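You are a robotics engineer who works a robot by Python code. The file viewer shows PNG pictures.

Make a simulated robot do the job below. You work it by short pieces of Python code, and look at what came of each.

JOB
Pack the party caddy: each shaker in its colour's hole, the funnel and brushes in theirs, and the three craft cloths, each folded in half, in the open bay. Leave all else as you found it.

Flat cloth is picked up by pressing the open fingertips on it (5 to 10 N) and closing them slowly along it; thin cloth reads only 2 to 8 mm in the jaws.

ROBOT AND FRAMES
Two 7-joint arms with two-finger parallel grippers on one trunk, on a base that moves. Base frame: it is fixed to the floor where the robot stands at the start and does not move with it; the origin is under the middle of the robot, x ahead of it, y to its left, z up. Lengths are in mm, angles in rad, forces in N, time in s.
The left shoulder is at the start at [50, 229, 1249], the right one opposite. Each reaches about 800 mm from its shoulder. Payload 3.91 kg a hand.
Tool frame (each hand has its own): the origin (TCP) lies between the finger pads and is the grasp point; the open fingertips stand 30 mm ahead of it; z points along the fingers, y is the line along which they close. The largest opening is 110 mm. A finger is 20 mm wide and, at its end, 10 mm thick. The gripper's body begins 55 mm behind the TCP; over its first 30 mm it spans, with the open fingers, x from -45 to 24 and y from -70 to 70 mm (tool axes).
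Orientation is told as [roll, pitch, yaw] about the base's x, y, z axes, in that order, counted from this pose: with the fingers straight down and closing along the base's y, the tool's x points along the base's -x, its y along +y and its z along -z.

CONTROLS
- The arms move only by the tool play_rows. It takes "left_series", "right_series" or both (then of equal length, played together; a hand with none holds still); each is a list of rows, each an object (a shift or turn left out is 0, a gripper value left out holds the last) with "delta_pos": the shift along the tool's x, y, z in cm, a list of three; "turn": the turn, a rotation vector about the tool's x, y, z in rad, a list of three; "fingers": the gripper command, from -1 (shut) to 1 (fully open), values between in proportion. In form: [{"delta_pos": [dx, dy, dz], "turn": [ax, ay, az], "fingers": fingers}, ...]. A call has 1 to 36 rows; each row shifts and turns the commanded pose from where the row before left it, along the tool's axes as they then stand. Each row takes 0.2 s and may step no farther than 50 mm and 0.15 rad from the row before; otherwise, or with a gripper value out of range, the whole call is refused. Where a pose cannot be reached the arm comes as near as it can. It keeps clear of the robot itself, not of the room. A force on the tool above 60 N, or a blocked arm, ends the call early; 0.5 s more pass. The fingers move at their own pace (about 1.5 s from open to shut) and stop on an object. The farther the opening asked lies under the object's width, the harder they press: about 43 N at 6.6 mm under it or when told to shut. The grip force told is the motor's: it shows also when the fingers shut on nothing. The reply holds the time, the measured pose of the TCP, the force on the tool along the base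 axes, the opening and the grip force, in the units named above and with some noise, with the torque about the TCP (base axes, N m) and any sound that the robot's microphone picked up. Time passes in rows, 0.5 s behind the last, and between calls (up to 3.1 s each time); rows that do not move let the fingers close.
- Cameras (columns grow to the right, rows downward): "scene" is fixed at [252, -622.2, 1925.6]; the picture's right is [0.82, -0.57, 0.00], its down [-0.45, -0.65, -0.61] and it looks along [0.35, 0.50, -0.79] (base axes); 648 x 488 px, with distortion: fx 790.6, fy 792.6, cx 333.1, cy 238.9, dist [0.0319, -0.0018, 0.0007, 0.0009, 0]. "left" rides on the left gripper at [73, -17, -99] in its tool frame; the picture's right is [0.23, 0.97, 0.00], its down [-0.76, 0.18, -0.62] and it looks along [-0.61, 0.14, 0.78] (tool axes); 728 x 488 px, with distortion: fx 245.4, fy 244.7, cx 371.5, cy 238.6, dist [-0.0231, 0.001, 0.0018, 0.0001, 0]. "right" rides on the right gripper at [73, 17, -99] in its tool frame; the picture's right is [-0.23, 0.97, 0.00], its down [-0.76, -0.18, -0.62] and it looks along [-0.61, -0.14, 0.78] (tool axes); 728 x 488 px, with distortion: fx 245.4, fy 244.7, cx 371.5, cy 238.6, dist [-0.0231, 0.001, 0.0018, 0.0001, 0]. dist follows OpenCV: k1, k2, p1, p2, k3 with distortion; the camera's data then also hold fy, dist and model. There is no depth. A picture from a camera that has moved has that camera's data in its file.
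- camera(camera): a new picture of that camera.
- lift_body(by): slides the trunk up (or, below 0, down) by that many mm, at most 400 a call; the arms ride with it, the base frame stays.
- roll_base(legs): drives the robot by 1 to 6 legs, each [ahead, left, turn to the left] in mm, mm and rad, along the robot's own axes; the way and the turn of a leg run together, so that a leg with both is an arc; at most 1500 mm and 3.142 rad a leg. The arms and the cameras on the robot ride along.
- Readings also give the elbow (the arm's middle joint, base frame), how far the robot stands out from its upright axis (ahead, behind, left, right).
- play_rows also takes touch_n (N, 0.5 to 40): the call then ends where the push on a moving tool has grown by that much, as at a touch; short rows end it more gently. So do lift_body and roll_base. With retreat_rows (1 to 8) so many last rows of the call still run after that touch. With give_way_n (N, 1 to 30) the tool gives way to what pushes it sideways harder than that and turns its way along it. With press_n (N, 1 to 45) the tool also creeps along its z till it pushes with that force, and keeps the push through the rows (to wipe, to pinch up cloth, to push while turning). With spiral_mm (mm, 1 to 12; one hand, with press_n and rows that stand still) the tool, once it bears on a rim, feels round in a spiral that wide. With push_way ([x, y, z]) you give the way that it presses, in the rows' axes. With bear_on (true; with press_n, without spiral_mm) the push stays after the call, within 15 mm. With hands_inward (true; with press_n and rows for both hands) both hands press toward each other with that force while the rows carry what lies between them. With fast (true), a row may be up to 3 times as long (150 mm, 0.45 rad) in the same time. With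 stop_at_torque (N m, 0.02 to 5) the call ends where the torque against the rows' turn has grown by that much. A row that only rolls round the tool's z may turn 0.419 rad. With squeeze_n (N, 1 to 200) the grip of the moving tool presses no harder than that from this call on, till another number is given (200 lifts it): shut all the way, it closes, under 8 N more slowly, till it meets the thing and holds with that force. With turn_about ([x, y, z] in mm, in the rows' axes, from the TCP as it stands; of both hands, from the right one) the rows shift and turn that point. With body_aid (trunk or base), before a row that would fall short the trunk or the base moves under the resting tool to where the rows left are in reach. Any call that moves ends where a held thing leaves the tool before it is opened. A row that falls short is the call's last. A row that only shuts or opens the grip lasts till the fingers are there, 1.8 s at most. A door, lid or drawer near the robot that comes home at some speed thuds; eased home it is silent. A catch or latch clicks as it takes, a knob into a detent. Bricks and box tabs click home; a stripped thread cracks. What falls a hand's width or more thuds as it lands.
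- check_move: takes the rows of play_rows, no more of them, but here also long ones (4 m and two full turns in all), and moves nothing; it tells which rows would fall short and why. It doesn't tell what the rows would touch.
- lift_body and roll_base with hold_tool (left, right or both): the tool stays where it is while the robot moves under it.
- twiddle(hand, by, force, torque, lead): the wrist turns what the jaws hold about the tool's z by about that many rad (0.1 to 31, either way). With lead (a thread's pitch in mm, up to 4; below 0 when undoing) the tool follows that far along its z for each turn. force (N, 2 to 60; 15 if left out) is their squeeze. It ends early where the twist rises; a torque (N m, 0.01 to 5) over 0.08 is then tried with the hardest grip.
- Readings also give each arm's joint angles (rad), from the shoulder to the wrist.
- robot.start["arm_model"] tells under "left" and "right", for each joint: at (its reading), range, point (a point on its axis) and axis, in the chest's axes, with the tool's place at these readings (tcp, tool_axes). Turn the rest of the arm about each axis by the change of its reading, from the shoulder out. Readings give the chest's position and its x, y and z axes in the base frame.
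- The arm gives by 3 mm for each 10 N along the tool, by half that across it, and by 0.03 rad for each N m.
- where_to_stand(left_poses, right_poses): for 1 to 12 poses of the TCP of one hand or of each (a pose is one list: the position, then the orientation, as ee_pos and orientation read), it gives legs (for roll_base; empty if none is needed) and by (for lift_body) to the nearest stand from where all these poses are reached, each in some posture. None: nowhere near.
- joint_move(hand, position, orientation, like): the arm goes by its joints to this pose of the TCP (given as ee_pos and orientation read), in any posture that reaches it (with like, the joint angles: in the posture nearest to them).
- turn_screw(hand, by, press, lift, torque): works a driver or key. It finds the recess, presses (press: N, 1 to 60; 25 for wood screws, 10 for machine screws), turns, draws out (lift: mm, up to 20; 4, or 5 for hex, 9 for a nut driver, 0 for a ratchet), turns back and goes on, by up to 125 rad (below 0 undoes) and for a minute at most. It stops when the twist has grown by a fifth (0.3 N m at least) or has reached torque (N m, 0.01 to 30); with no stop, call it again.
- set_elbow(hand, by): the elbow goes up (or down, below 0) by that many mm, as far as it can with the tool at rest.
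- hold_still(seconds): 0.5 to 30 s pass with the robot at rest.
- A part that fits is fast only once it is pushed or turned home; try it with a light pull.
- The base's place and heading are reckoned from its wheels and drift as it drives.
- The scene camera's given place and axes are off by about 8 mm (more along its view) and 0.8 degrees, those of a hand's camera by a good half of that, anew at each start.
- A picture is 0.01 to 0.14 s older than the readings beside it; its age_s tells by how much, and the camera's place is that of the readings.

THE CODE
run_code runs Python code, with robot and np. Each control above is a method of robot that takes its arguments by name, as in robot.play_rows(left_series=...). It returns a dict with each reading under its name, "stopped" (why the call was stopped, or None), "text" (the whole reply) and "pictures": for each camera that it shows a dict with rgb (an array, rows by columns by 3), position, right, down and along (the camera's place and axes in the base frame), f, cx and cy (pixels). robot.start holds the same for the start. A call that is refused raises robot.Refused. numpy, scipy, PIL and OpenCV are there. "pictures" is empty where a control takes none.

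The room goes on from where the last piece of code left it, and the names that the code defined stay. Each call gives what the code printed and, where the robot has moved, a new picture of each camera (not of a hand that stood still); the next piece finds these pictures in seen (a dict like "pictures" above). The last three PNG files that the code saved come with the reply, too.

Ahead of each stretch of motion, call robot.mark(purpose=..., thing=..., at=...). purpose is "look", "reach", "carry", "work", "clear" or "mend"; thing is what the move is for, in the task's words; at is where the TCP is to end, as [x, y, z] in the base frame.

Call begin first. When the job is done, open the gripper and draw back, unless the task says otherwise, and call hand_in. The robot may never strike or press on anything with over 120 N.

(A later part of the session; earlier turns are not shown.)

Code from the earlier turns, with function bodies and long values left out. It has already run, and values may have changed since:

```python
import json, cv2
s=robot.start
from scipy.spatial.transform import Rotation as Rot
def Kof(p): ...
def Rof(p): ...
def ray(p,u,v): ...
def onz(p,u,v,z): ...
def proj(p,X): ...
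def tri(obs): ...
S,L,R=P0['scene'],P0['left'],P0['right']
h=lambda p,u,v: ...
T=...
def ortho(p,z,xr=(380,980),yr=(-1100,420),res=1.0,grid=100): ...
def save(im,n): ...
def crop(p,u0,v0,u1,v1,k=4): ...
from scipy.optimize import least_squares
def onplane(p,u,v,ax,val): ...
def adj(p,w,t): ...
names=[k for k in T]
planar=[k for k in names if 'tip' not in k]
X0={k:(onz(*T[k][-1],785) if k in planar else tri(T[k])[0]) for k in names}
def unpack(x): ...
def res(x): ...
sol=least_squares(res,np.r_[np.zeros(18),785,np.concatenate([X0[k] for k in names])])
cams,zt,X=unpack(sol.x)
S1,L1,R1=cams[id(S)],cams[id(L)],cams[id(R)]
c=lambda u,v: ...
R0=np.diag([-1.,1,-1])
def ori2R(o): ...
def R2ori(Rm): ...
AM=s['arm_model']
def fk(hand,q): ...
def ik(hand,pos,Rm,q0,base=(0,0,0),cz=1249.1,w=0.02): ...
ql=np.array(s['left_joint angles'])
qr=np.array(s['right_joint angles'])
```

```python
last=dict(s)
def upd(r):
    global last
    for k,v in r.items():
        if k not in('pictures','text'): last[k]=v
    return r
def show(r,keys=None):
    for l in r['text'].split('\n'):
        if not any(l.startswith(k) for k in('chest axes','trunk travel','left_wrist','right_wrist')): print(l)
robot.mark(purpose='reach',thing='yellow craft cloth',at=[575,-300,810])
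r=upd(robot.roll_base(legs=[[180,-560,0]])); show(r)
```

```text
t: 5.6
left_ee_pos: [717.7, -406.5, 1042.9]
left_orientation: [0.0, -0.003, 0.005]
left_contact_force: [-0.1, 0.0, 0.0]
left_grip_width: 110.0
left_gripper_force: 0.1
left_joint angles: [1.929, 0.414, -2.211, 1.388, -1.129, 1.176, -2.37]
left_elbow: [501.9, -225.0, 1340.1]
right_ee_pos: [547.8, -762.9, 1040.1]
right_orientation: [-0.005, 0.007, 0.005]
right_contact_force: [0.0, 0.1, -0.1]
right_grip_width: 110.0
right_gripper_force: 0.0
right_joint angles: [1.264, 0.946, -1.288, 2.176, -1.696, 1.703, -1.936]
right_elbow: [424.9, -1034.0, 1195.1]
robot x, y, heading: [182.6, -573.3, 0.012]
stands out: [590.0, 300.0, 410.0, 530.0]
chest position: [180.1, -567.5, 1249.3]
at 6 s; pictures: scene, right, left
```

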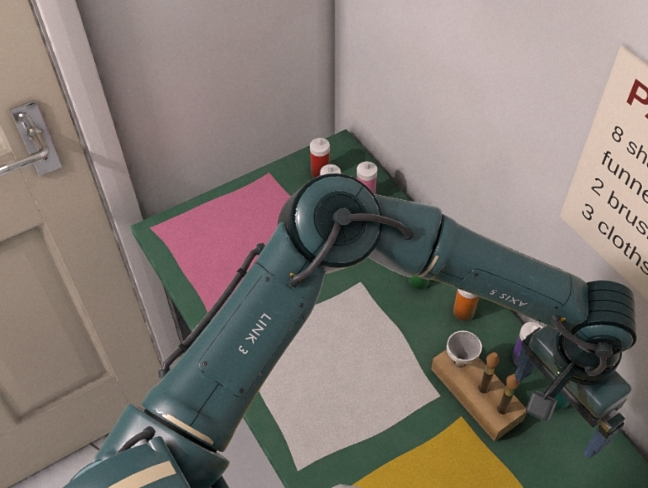

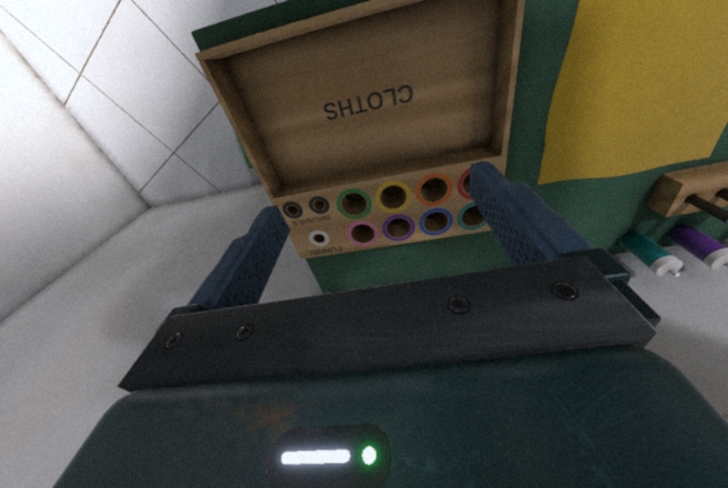

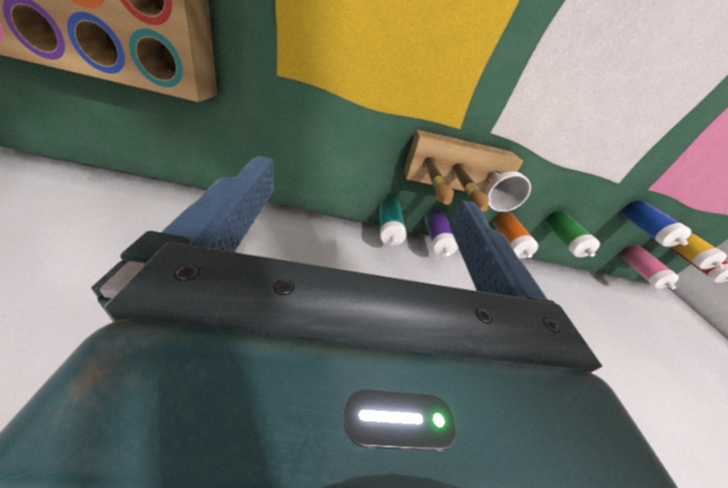

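```python
def snap(c,n=4):
    ps=[robot.camera(camera=c)['pictures'][c] for _ in range(n)]
    q=dict(ps[-1]); q['rgb']=np.mean([p['rgb'].astype(float) for p in ps],0).round().astype(np.uint8)
    for k in('position','right','down','along'): q[k]=np.mean([p[k] for p in ps],0)
    return q
t0=last['t']
Lb,Rb,Sb=snap('left'),snap('right'),snap('scene',2)
print(Lb['position'],Rb['position'])
save(ortho(Rb,820,(380,800),(-1000,-500),0.5,50),'a.png')
save(np.vstack([ortho(Rb,780,(400,950),(-960,-100),0.8,50)[150:],ortho(Lb,780,(400,950),(-960,-100),0.8,50)[:500]]),'b.png')
save(ortho(Lb,820,(600,900),(-850,-150),0.5,50),'c.png')
```

```text
[ 645.2 -424.4 1140.7] [ 476.1 -744.7 1139.7]
at 6 s; pictures: a.png, b.png, c.png
```

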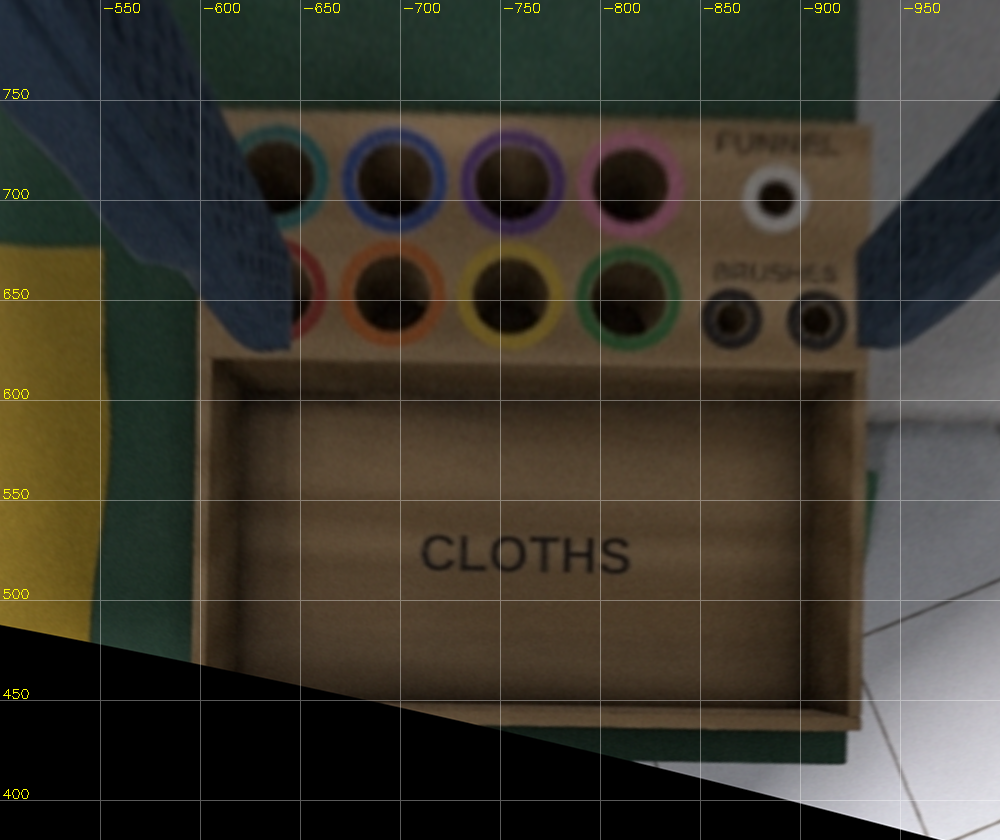

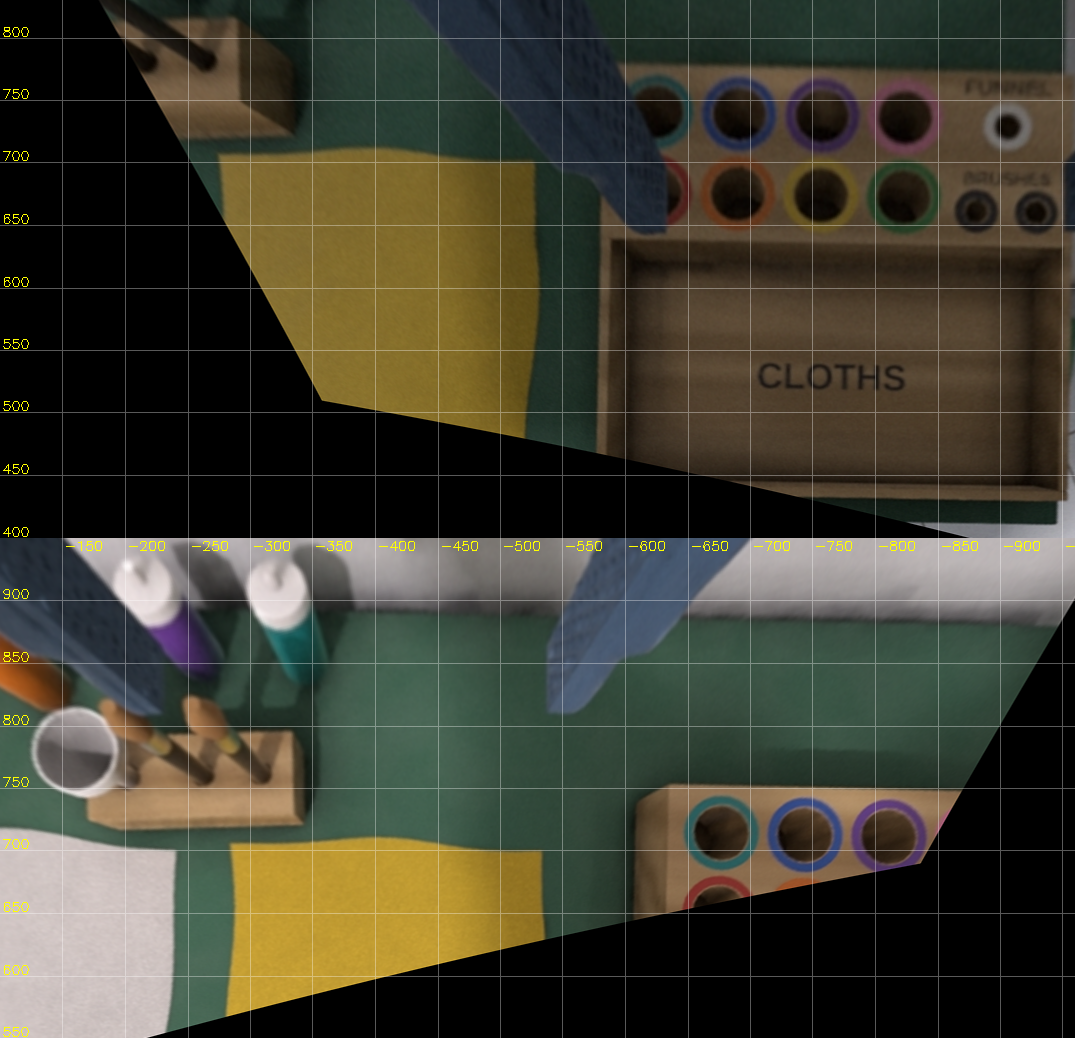

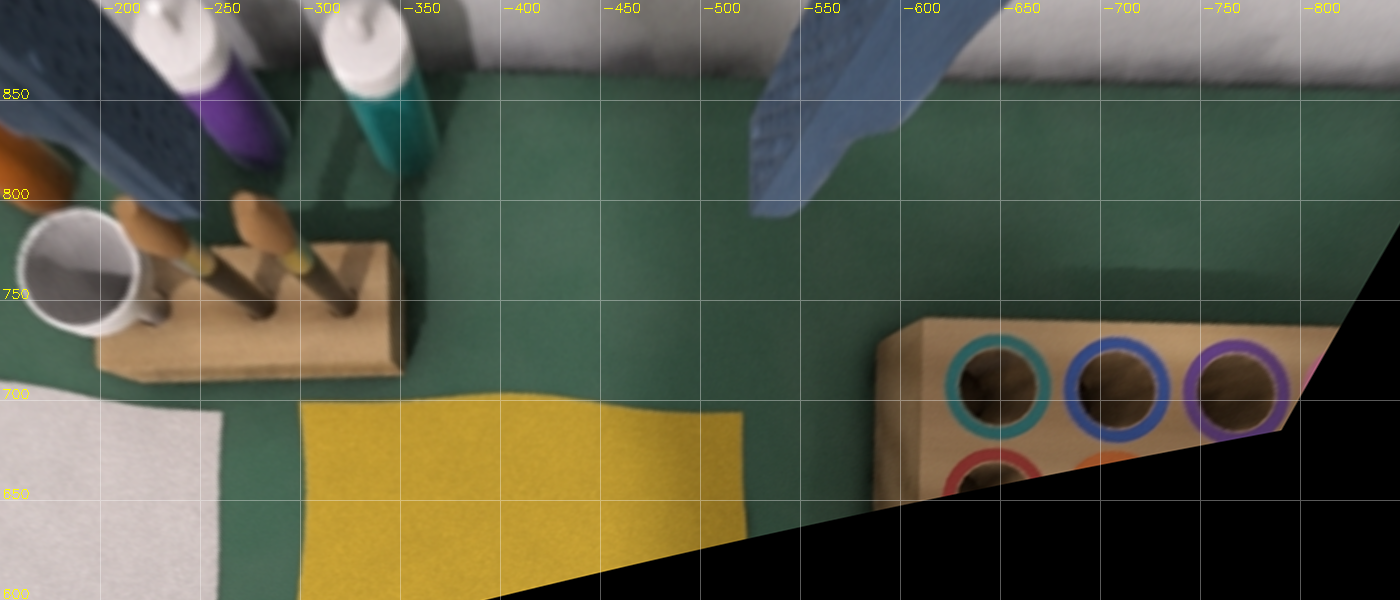

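```python
from scipy.interpolate import PchipInterpolator, CubicSpline
from scipy.spatial.transform import Slerp
def pose(hand): return np.array(last[hand+'_ee_pos'],float),ori2R(last[hand+'_orientation'])
def fval(w): return float(np.clip(w/55-1,-1,1))
def dense(p0,Rs,wps,blend=40):
    """polyline through wps [(pos,ori or None)] with rounded corners; returns dense positions, rotations"""
    P=[np.array(p0,float)];Q=[Rs]
    for p,o in wps:
        P.append(np.array(p,float));Q.append(Q[-1] if o is None else (o if np.shape(o)==(3,3) else ori2R(o)))
    seg=[max(np.linalg.norm(P[i+1]-P[i]),330*Rot.from_matrix(Q[i+1]@Q[i].T).magnitude(),1e-3) for i in range(len(P)-1)]
    S_=np.r_[0,np.cumsum(seg)];u=np.linspace(0,S_[-1],801)
    rv=np.array([Rot.from_matrix(q@Rs.T).as_rotvec() for q in Q]);V=np.c_[np.array(P),rv]
    D=np.stack([np.interp(u,S_,V[:,j]) for j in range(6)],1)
    for i in range(1,len(P)-1):
        b=min(blend,seg[i-1]*0.5,seg[i]*0.5)
        if b<=0: continue
        A=V[i]+(V[i-1]-V[i])*b/seg[i-1];C=V[i]+(V[i+1]-V[i])*b/seg[i]
        m=(u>=S_[i]-b)&(u<=S_[i]+b);t=((u[m]-S_[i]+b)/(2*b))[:,None]
        D[m]=(1-t)**2*A+2*t*(1-t)*V[i]+t*t*C
    return D,S_[-1]
def prof(n,ramp=0.25):
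    t=(np.arange(n)+.5)/n; v=np.minimum(1,np.minimum(t,1-t)/ramp+0.12); return np.cumsum(v)/v.sum()
def torows(p0,Rs,PP,RR,ff=None):
    out=[];p=p0;Rm=Rs
    for i,(q,Rq) in enumerate(zip(PP,RR)):
        row={'delta_pos':(Rm.T@(q-p)/10).tolist(),'turn':Rot.from_matrix(Rm.T@Rq).as_rotvec().tolist()}
        if ff is not None and ff[i] is not None: row['fingers']=ff[i]
        out.append(row);p=q;Rm=Rq
    return out
def plan(L_=None,R_=None,step=40,wl=None,wr=None,blend=40,wfrom=0.0,start=None):
    d={}
    for hnd,w in(('left',L_),('right',R_)):
        if w is not None:
            p0,Rs=pose(hnd) if start is None else start[hnd]; d[hnd]=(p0,Rs)+dense(p0,Rs,w,blend)
    tot=max(v[3] for v in d.values());n=1
    while np.max(np.diff(np.r_[0,prof(n)]))*tot>step: n+=1
    out={}
    for hnd,(p0,Rs,D,ln) in d.items():
        E=np.stack([np.interp(prof(n),np.linspace(0,1,len(D)),D[:,j]) for j in range(6)],1)
        w={'left':wl,'right':wr}[hnd]
        ff=None if w is None else [fval(w) if i>=wfrom*n else None for i in range(n)]
        out[hnd+'_series']=torows(p0,Rs,E[:,:3],[Rot.from_rotvec(e).as_matrix()@Rs for e in E[:,3:]],ff)
    return out
def brief(r):
    print('t',r.get('t'),'stopped',r['stopped'])
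    for hnd in('left','right'):
        if hnd+'_ee_pos' in r: print(hnd,r[hnd+'_ee_pos'],r[hnd+'_orientation'],'F',r[hnd+'_contact_force'],'w',r[hnd+'_grip_width'],'gf',r[hnd+'_gripper_force'],'q',r[hnd+'_joint angles'],'el',r[hnd+'_elbow'])
    known=('t:','left_','right_','trunk','robot x','stands','chest')
    for l in r['text'].split('\n'):
        if not l.startswith(known) or 'mean' in l: print('  >',l)
def go(pl,check=True,**kw):
    if check:
        c=robot.check_move(**pl)
        if 'every row is in reach' not in c['text']: print('CHECK:',c['text']); raise RuntimeError('not in reach')
    r=upd(robot.play_rows(**pl,**kw)); brief(r); return r
for n,(u,v) in {'nl':(680,372),'nr':(407,424)}.items(): print(n,onz(R1,(u-.5)/2,(v-.5)/2,780.5))
a=-0.028
pl=plan([([578,-298,815],[0,0,np.pi/2+a])],[([572,-513,815],[0,0,-np.pi/2+a])],wl=46,wr=46)
print(len(pl['left_series']),robot.check_move(**pl)['text'])
for sp in (200,190,180,170):
    pl=plan([([578,-405+sp/2,815],[0,0,np.pi/2+a])],[([572,-405-sp/2,815],[0,0,-np.pi/2+a])],wl=46,wr=46)
    print(sp,robot.check_move(**pl)['text'])
pl=plan([([578,-298,815],[0,0,np.pi/2+a]),([578,-298,1000],None),([620,-658,1000],None),([480,-658,825],None)],[([572,-513,815],[0,0,-np.pi/2+a]),([572,-513,1000],None),([614,-873,1000],None),([474,-873,825],None)],step=90)
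print(robot.check_move(**pl)['text'])
```

```text
nl [ 451.17 -275.04  780.5 ]
nr [ 440.77 -521.38  780.5 ]
17 every row is in reach
200 every row is in reach
190 every row is in reach
180 every row is in reach
170 every row is in reach
every row is in reach
at 6 s; pictures: scene
```

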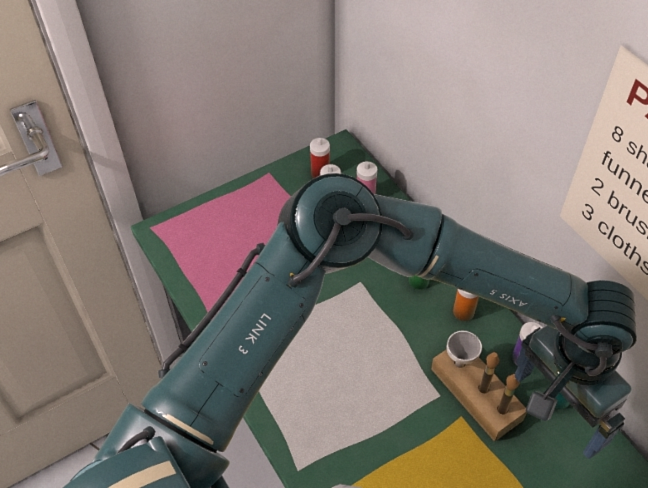

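```python
def drawbox(im,p,pos,Rm,org,k,pts,col):
    uv=(proj(p,pos+np.array(pts)@Rm.T)-org+0.5)*k
    for a_ in uv: cv2.circle(im,(int(a_[0]),int(a_[1])),3,col,-1)
    return uv
wS,tS=sol.x[0:3],sol.x[3:6]
ims=[]
for p,pos,o,box in ((adj(S,wS,tS),s['left_ee_pos'],s['left_orientation'],(120,90,260,230)),(adj(S,wS,tS),s['right_ee_pos'],s['right_orientation'],(100,340,240,480)),(adj(Sb,wS,tS),last['left_ee_pos'],last['left_orientation'],(505,330,645,470))):
    im=crop(p,*box,4).copy(); sy=17 if pos[1]==s['right_ee_pos'][1] else -17
    drawbox(im,p,np.array(pos),ori2R(o),np.array(box[:2]),4,[[73,sy,-99]],(255,0,0))
    drawbox(im,p,np.array(pos),ori2R(o),np.array(box[:2]),4,[[93,sy,-110],[103,sy,-110],[113,sy,-110]],(255,255,0))
    drawbox(im,p,np.array(pos),ori2R(o),np.array(box[:2]),4,[[10,-55,30],[-10,-55,30],[10,-65,30],[-10,-65,30]],(0,255,0))
    ims.append(im)
save(np.hstack(ims),'a.png')
```

```text
at 6 s; pictures: a.png
```

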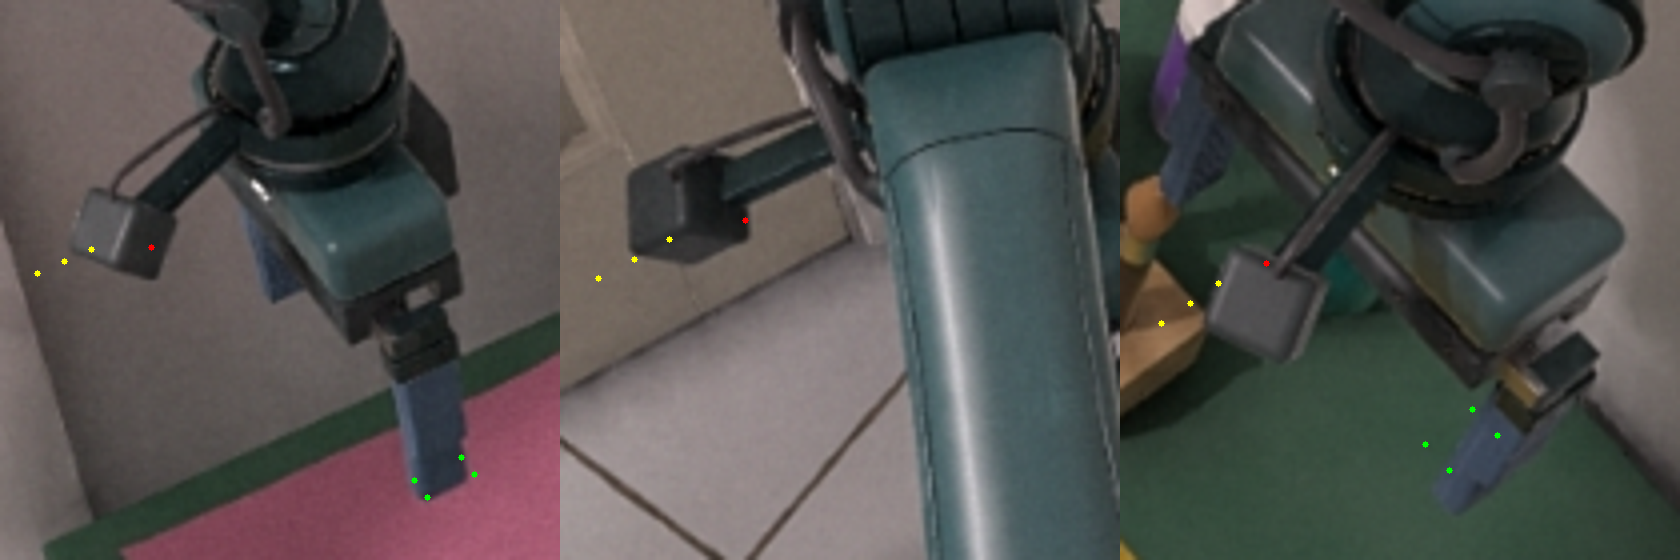

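```python
def Rcl(hand,a,lean=0.0,out=0.03):
    sg=1 if hand=='left' else -1
    return (Rot.from_euler('z',a)*Rot.from_euler('y',-lean)*Rot.from_euler('x',-sg*out)*Rot.from_euler('z',sg*np.pi/2)).as_matrix()@R0
def pair(c,a,sp=220):
    c=np.array(c,float);e=np.array([-np.sin(a),np.cos(a),0]); return c+e*sp/2,c-e*sp/2
a=-0.028
pL,pR=pair([576,-405,880],a,224)
robot.mark(purpose='reach',thing='yellow craft cloth',at=[579,-295,811])
pl=plan([(pL+[10,0,50],Rcl('left',a)),(pL,None)],[(pR+[0,-15,50],Rcl('right',a)),(pR,None)],wl=46,wr=46,step=45)
print(len(pl['left_series']),pL,pR)
r=go(pl)
Lc,Rc=snap('left'),snap('right')
save(np.hstack([ortho(Lc,781,(400,760),(-430,-180),0.5,50),ortho(Rc,781,(400,760),(-630,-380),0.5,50)]),'a.png')
```

```text
16 [ 579.14 -293.04  880.  ] [ 572.86 -516.96  880.  ]
t 9.3 stopped None
left [579.4, -293.5, 880.0] [0.0, 0.035, 1.539] F [0.0, 0.1, 0.0] w 45.6 gf 0.1 q [1.566, 0.944, -2.173, 1.852, -1.738, 0.965, -0.663] el [419.1, -95.1, 1237.1]
right [572.5, -516.9, 880.2] [0.002, 0.026, -1.596] F [0.0, -0.1, 0.1] w 45.6 gf 0.0 q [0.976, 0.122, -1.435, 1.511, -2.159, 1.557, -0.192] el [491.0, -811.8, 1078.1]
  > left joints allow a turn about the tool's z of: [2.269, -3.665]
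  > right joints allow a turn about the tool's z of: [3.665, -2.967]
at 9 s; pictures: scene, right, left, a.png
```

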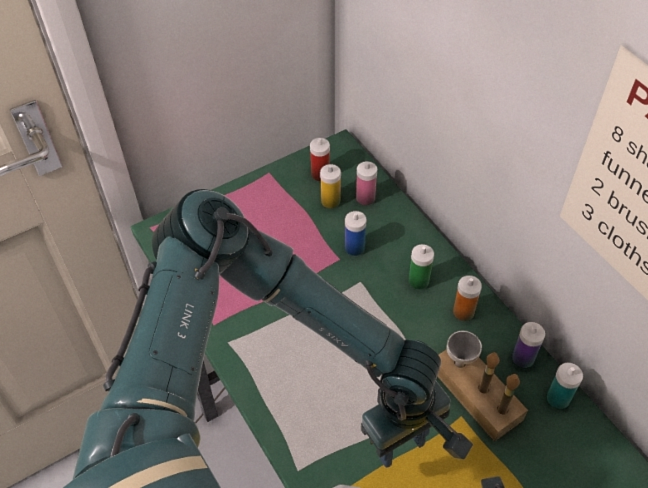

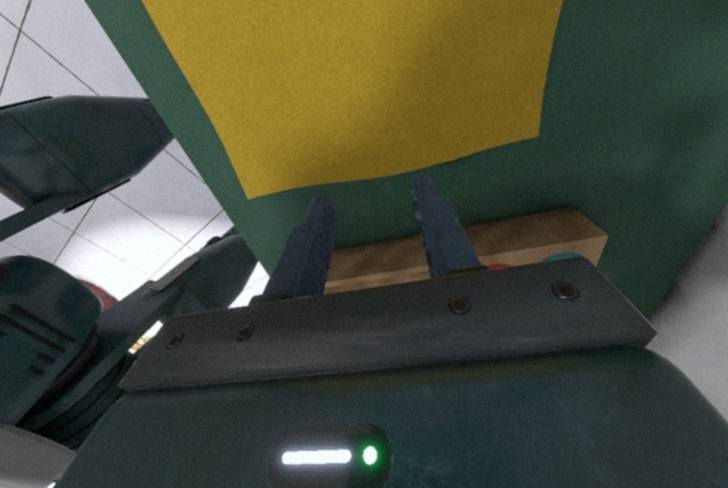

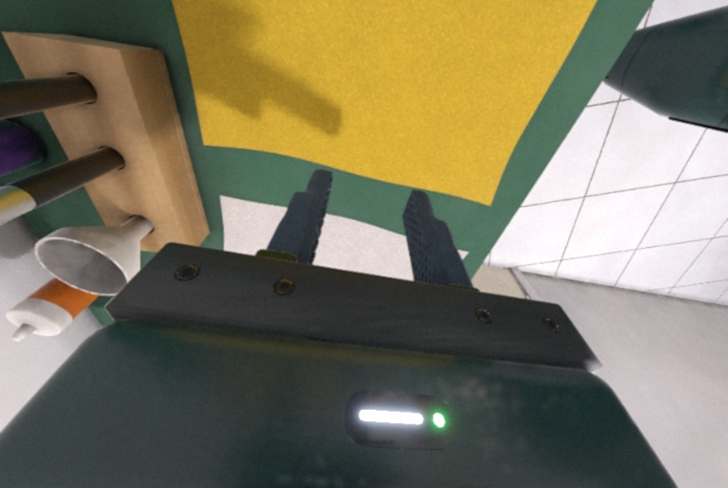

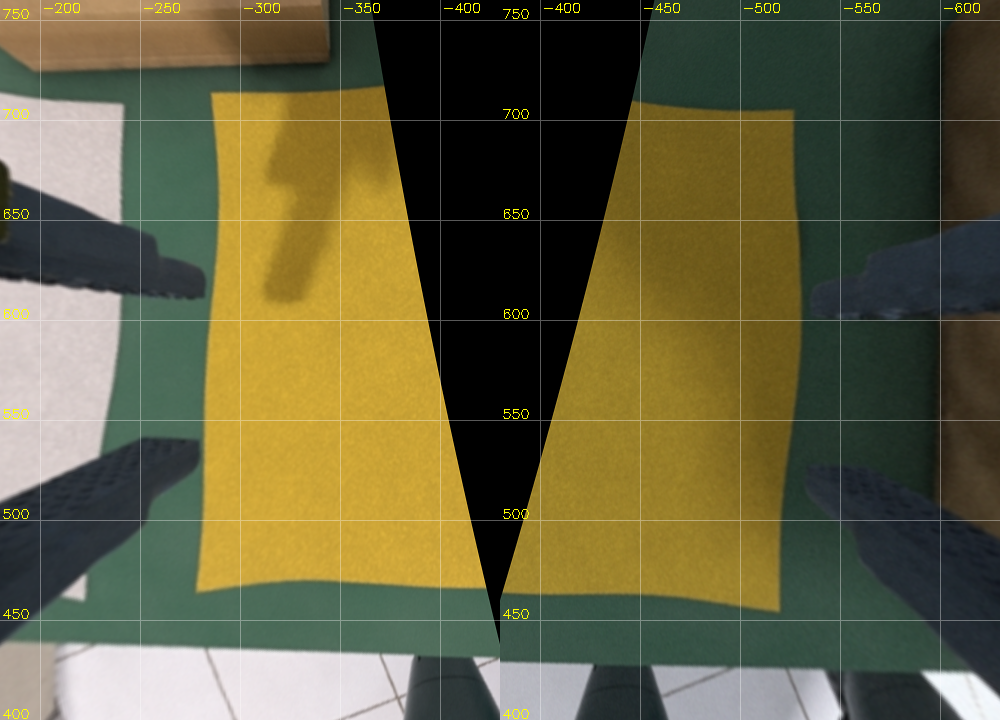

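```python
Z=lambda n,f=None:[({'delta_pos':[0,0,0]} if f is None else {'delta_pos':[0,0,0],'fingers':f}) for _ in range(n)]
def pinch(w0=46,nstill=7,F=7):
    rows=Z(nstill)+[{'fingers':fval(w)} for w in np.arange(w0-5,5,-5)]+Z(2,-1)
    r=upd(robot.play_rows(left_series=rows,right_series=rows,press_n=F)); brief(r); return r
a=-0.024
pL,pR=pair([582.5,-407,819],a,214)
robot.mark(purpose='reach',thing='yellow craft cloth',at=[585,-300,811])
r=go(plan([(pL,Rcl('left',a))],[(pR,Rcl('right',a))],step=25))
robot.mark(purpose='work',thing='yellow craft cloth',at=[585,-300,811])
r=pinch()
```

```text
t 10.4 stopped None
left [584.4, -299.6, 819.1] [-0.002, 0.028, 1.548] F [-0.2, 0.1, 0.1] w 45.6 gf 0.1 q [1.414, 0.838, -2.175, 1.7, -1.798, 0.857, -0.632] el [440.1, -117.0, 1204.1]
right [580.3, -513.4, 818.4] [-0.005, 0.031, -1.595] F [0.0, 0.2, 0.1] w 45.6 gf 0.1 q [0.909, 0.077, -1.487, 1.323, -2.204, 1.41, -0.276] el [479.0, -797.1, 1060.1]
  > left joints allow a turn about the tool's z of: [2.269, -3.665]
  > right joints allow a turn about the tool's z of: [3.665, -2.793]
t 14.3 stopped None
left [586.7, -300.8, 813.3] [-0.005, 0.03, 1.55] F [0.9, -0.3, 7.7] w 2.0 gf 42.6 q [1.396, 0.824, -2.168, 1.676, -1.798, 0.845, -0.639] el [441.9, -118.9, 1200.0]
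right [579.3, -512.7, 807.6] [-0.004, 0.04, -1.595] F [-1.4, -0.6, 7.1] w 2.0 gf 42.8 q [0.895, 0.072, -1.496, 1.295, -2.213, 1.375, -0.286] el [476.1, -795.9, 1056.0]
  > left_mean force: [-0.24, 0.13, 5.84]
  > right_mean force: [-0.82, -0.48, 5.33]
  > left joints allow a turn about the tool's z of: [2.269, -3.665]
  > right joints allow a turn about the tool's z of: [3.665, -2.793]
at 14 s; pictures: scene, right, left
```

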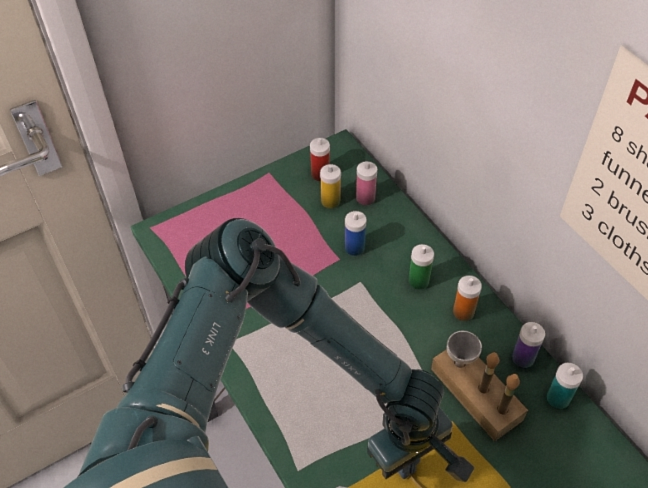

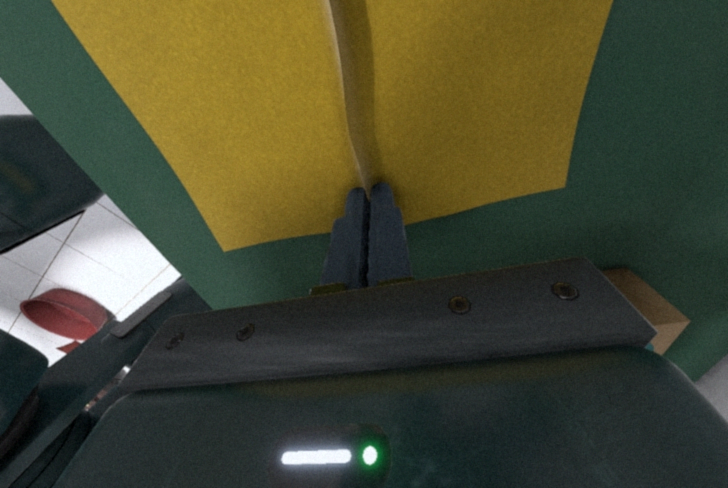

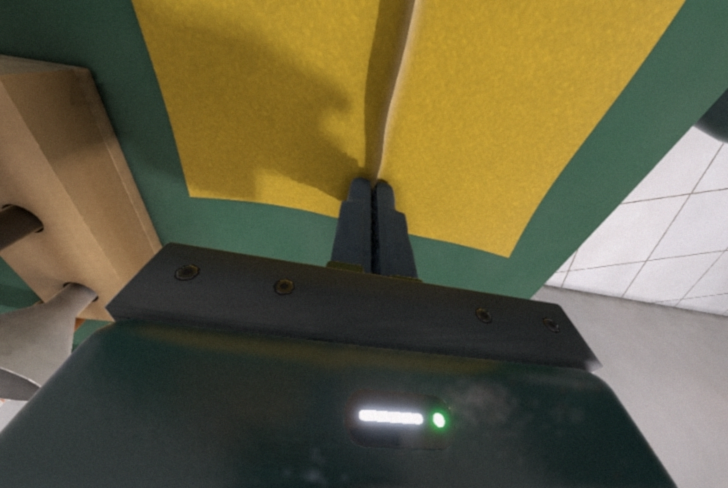

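```python
Ld,Rd=snap('left',2),snap('right',2)
print('red floor thing',onz(Rd,60,315,0),onz(Rd,60,315,60))
save(np.hstack([ortho(Ld,784,(400,760),(-430,-180),0.5,50),ortho(Rd,778,(400,760),(-630,-380),0.5,50)]),'a.png')
dz={'left':3.0,'right':-2.7}
robot.mark(purpose='work',thing='yellow craft cloth',at=[586,-301,990])
pL,pR=pose('left')[0],pose('right')[0]
r=go(plan([(pL+[0,0,175],None)],[(pR+[0,0,175],None)],step=24))
```

```text
red floor thing [-1682.05 -1189.99     0.  ] [-1531.57 -1140.73    60.  ]
t 16.7 stopped None
left [585.0, -300.5, 985.1] [0.002, 0.028, 1.55] F [0.1, -0.6, 0.0] w 2.0 gf 43.4 q [1.759, 1.025, -2.049, 1.981, -1.587, 1.222, -0.672] el [398.9, -81.0, 1272.1]
right [580.3, -512.3, 979.9] [-0.005, 0.037, -1.598] F [-0.1, 0.6, -0.2] w 2.0 gf 43.1 q [1.124, 0.112, -1.316, 1.609, -2.005, 1.735, -0.133] el [515.0, -807.9, 1119.1]
  > left joints allow a turn about the tool's z of: [2.269, -3.665]
  > right joints allow a turn about the tool's z of: [3.316, -2.967]
at 17 s; pictures: scene, right, left, a.png
```

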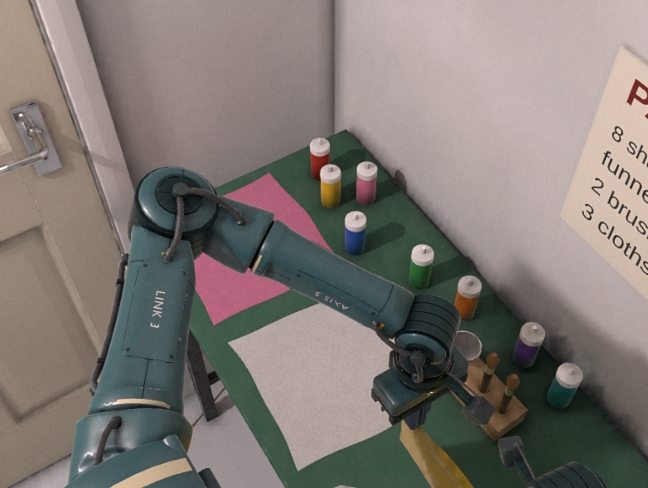

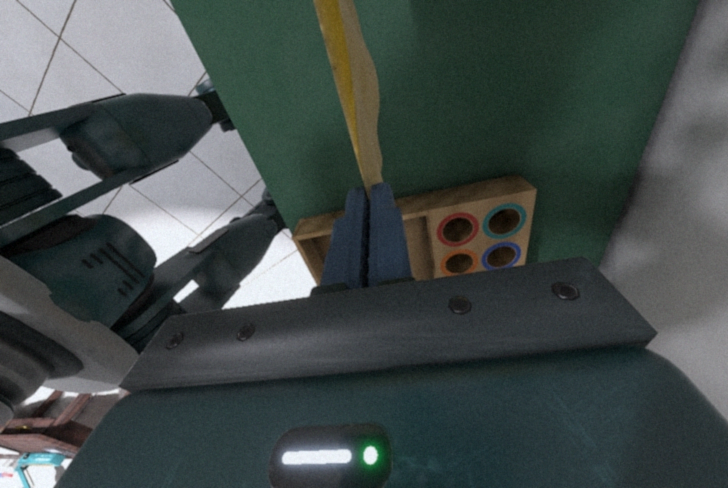

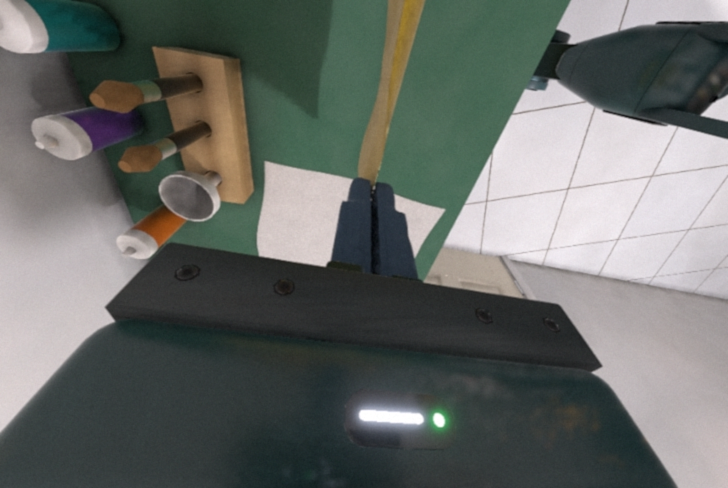

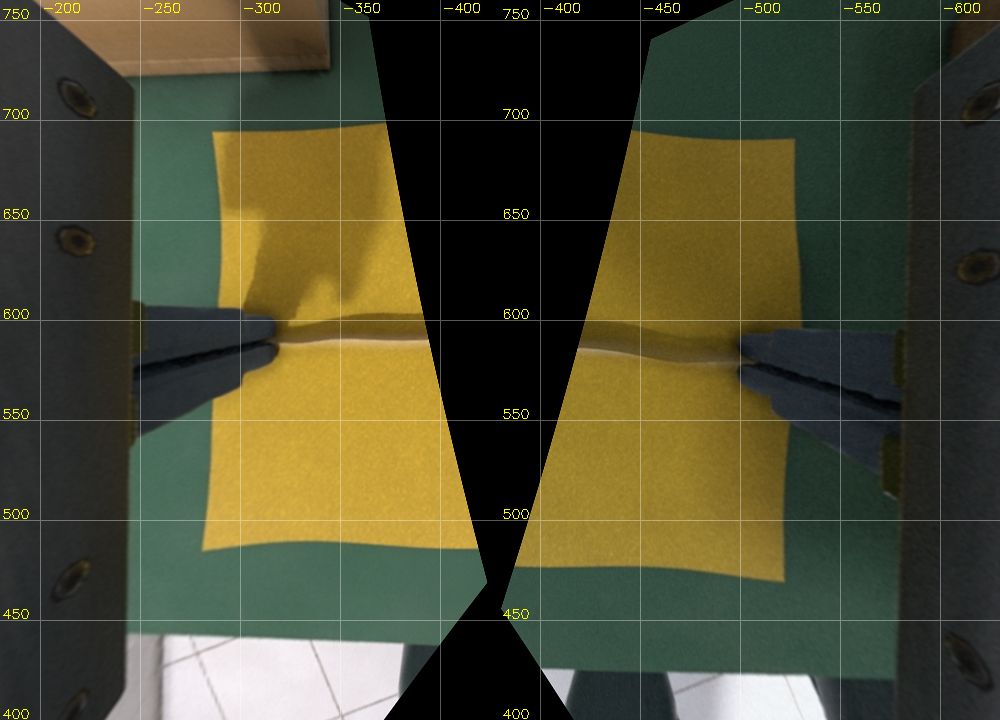

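```python
Le,Re=snap('left',2),snap('right',2)
for n,uv in {'red':(457,229),'teal':(505,221)}.items(): print(n,onz(Re,*uv,823))
print('wheel',onz(Re,225,100,50),onz(Le,540,65,50),onz(Re,275,205,50),onz(Re,205,95,150))
def both(c,a,sp,lean=0.0):
    pL,pR=pair(c,a,sp); return (pL+[0,0,dz['left']],Rcl('left',a,lean)),(pR+[0,0,dz['right']],Rcl('right',a,lean))
def plan2(lst,**kw):
    return plan([b[0] for b in lst],[b[1] for b in lst],**kw)
robot.mark(purpose='carry',thing='yellow craft cloth',at=[492,-660,828])
r=go(plan2([both([598,-766,985],-0.02,212),both([600,-766,940],-0.02,212)],step=36,blend=25))
```

```text
red [ 657.46 -638.26  823.  ]
teal [ 715.92 -640.45  823.  ]
wheel [  24.39 -413.6    50.  ] [  11.75 -478.73   50.  ] [  -5.12 -869.9    50.  ] [  22.95 -384.72  150.  ]
t 20.6 stopped None
left [602.3, -660.8, 940.9] [0.003, 0.028, 1.55] F [-0.1, -0.5, 0.0] w 2.0 gf 43.0 q [1.524, -0.084, -1.913, 1.323, -1.524, 1.204, -0.197] el [534.9, -380.2, 1230.0]
right [597.0, -872.5, 936.5] [0.005, 0.026, -1.588] F [0.0, 0.9, -0.1] w 2.0 gf 42.4 q [0.923, 1.112, -1.18, 1.88, -1.876, 1.445, -0.813] el [364.0, -1065.0, 1164.1]
  > left joints allow a turn about the tool's z of: [2.793, -3.142]
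  > right joints allow a turn about the tool's z of: [3.84, -2.094]
at 21 s; pictures: scene, right, left
```

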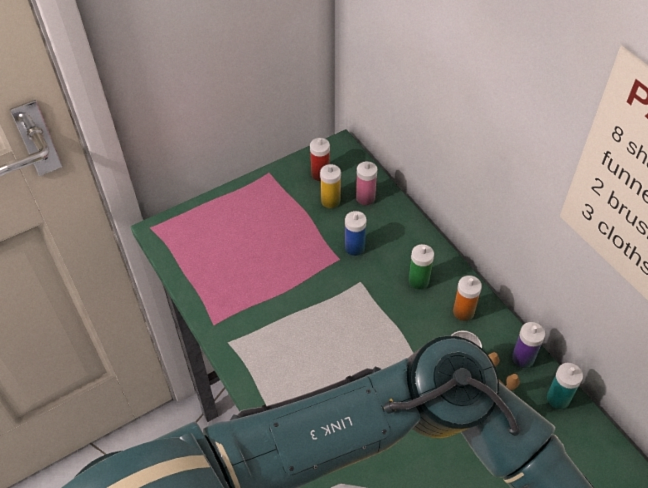

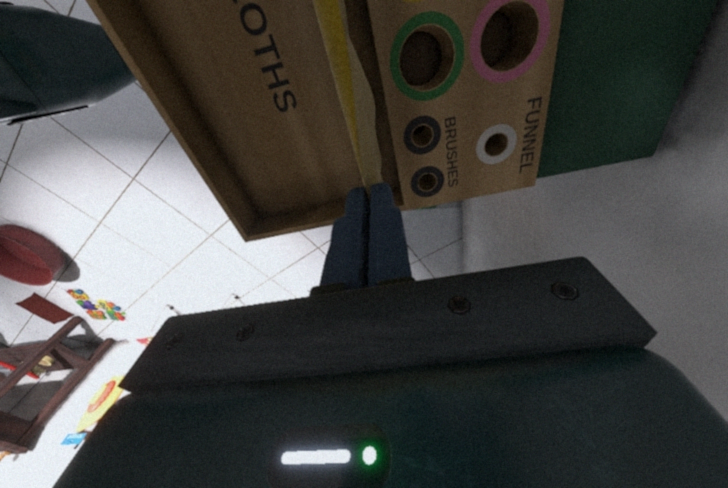

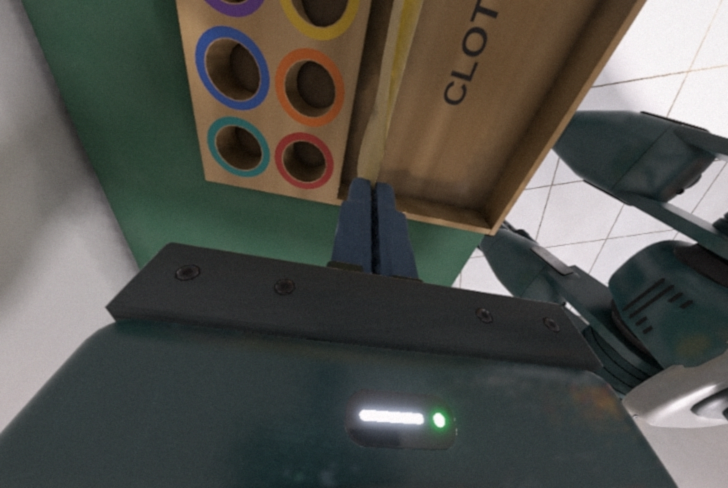

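```python
Lf,Rf=snap('left',4),snap('right',4)
save(np.hstack([ortho(Lf,828,(400,760),(-770,-570),0.4,50),ortho(Rf,822.5,(400,760),(-960,-760),0.4,50)]),'a.png')
```

```text
at 21 s; pictures: a.png
```

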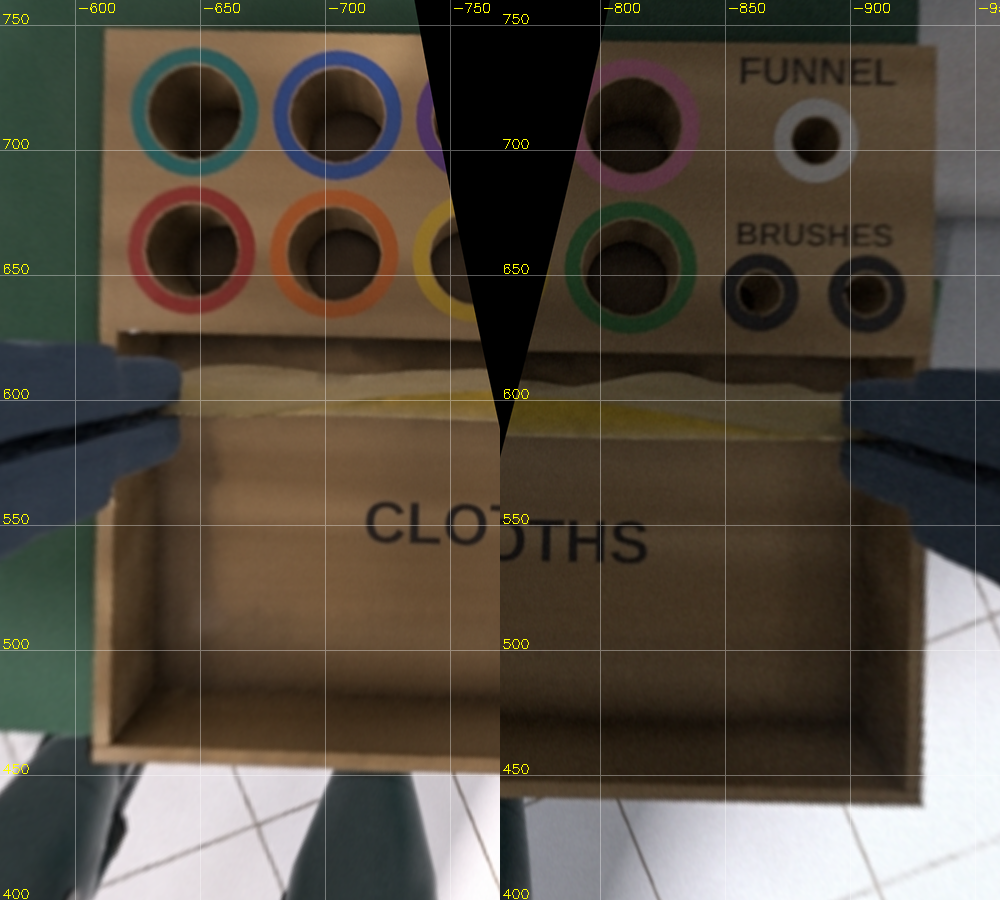

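```python
a=-0.024
robot.mark(purpose='carry',thing='yellow craft cloth',at=[494,-662,829])
r=go(plan2([both([597,-767,920],a,212),both([545,-768,872],a,212,0.1),both([492,-768,826],a,212,0.2)],step=14,blend=25))
```

```text
t 24.1 stopped None
left [494.6, -661.6, 829.3] [-0.204, 0.028, 1.543] F [0.1, -0.7, -0.1] w 2.0 gf 43.5 q [1.34, -0.173, -2.152, 1.593, -2.075, 1.096, 0.41] el [520.0, -405.1, 1169.1]
right [489.5, -873.8, 824.5] [0.195, 0.03, -1.59] F [-0.1, 0.8, 0.2] w 2.0 gf 43.1 q [0.529, 1.281, -1.33, 2.117, -2.436, 0.974, -0.475] el [295.0, -1087.1, 1159.3]
  > left joints allow a turn about the tool's z of: [3.491, -3.316]
  > right joints allow a turn about the tool's z of: [4.538, -2.618]
at 24 s; pictures: scene, right, left
```

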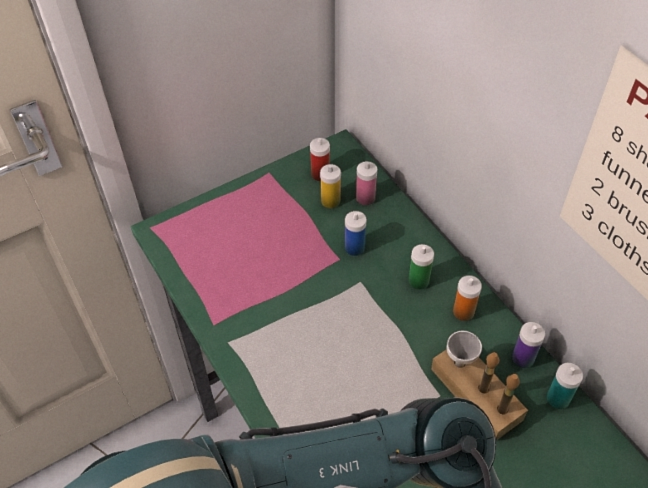

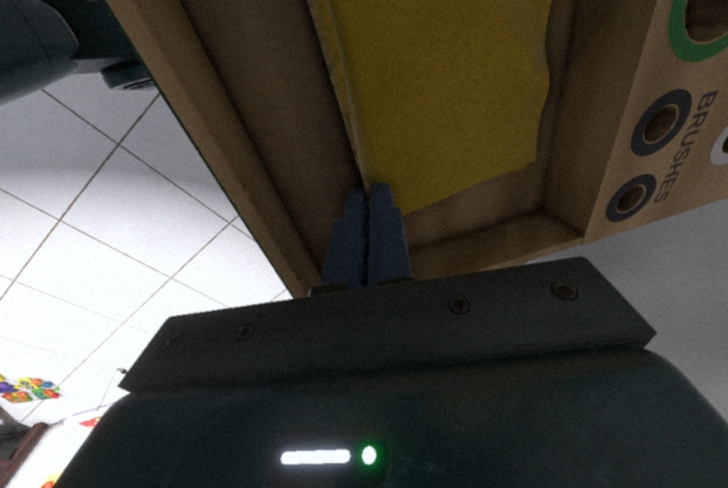

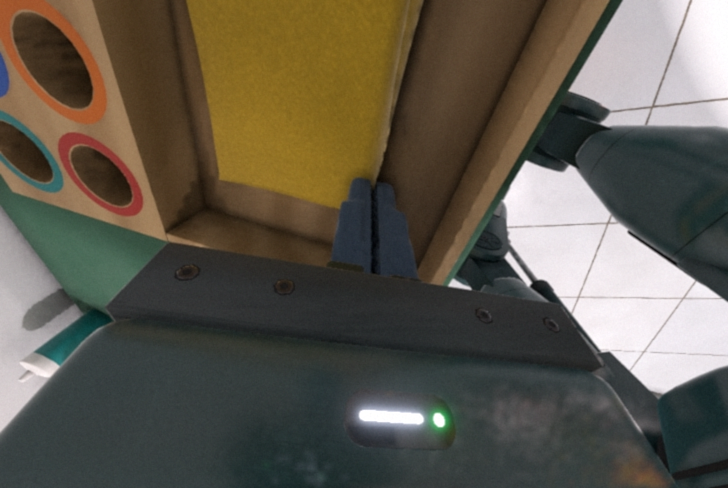

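```python
def cat(*pls):
    out={}
    for k in pls[0]: out[k]=sum([p[k] for p in pls],[])
    return out
def grip2(w,n=2): return {'left_series':Z(n,fval(w)),'right_series':Z(n,fval(w))}
robot.mark(purpose='clear',thing='yellow craft cloth',at=[520,-660,930])
pl=plan2([both([484,-768,866],a,214,0.2),both([520,-765,935],a,220,0.0)],step=25,blend=25,wl=46,wr=46,wfrom=0.6)
r=go(cat(grip2(20,2),pl))
Lg,Rg=snap('left',3),snap('right',3)
save(np.hstack([ortho(Lg,791,(400,700),(-790,-570),0.4,50),ortho(Rg,785,(400,700),(-960,-740),0.4,50)]),'a.png')
```

```text
t 26.6 stopped None
left [523.0, -654.7, 938.0] [0.0, 0.033, 1.541] F [-0.1, 0.3, 0.2] w 46.0 gf 0.1 q [1.513, -0.033, -1.901, 1.642, -1.66, 1.216, 0.087] el [536.0, -364.0, 1224.1]
right [517.3, -874.9, 932.3] [0.007, 0.033, -1.599] F [-0.1, 0.1, -0.1] w 46.0 gf 0.1 q [0.773, 1.314, -1.154, 2.168, -1.915, 1.353, -0.689] el [309.0, -1091.1, 1185.1]
  > left joints allow a turn about the tool's z of: [2.967, -2.967]
  > right joints allow a turn about the tool's z of: [3.665, -2.269]
at 27 s; pictures: scene, right, left, a.png
```

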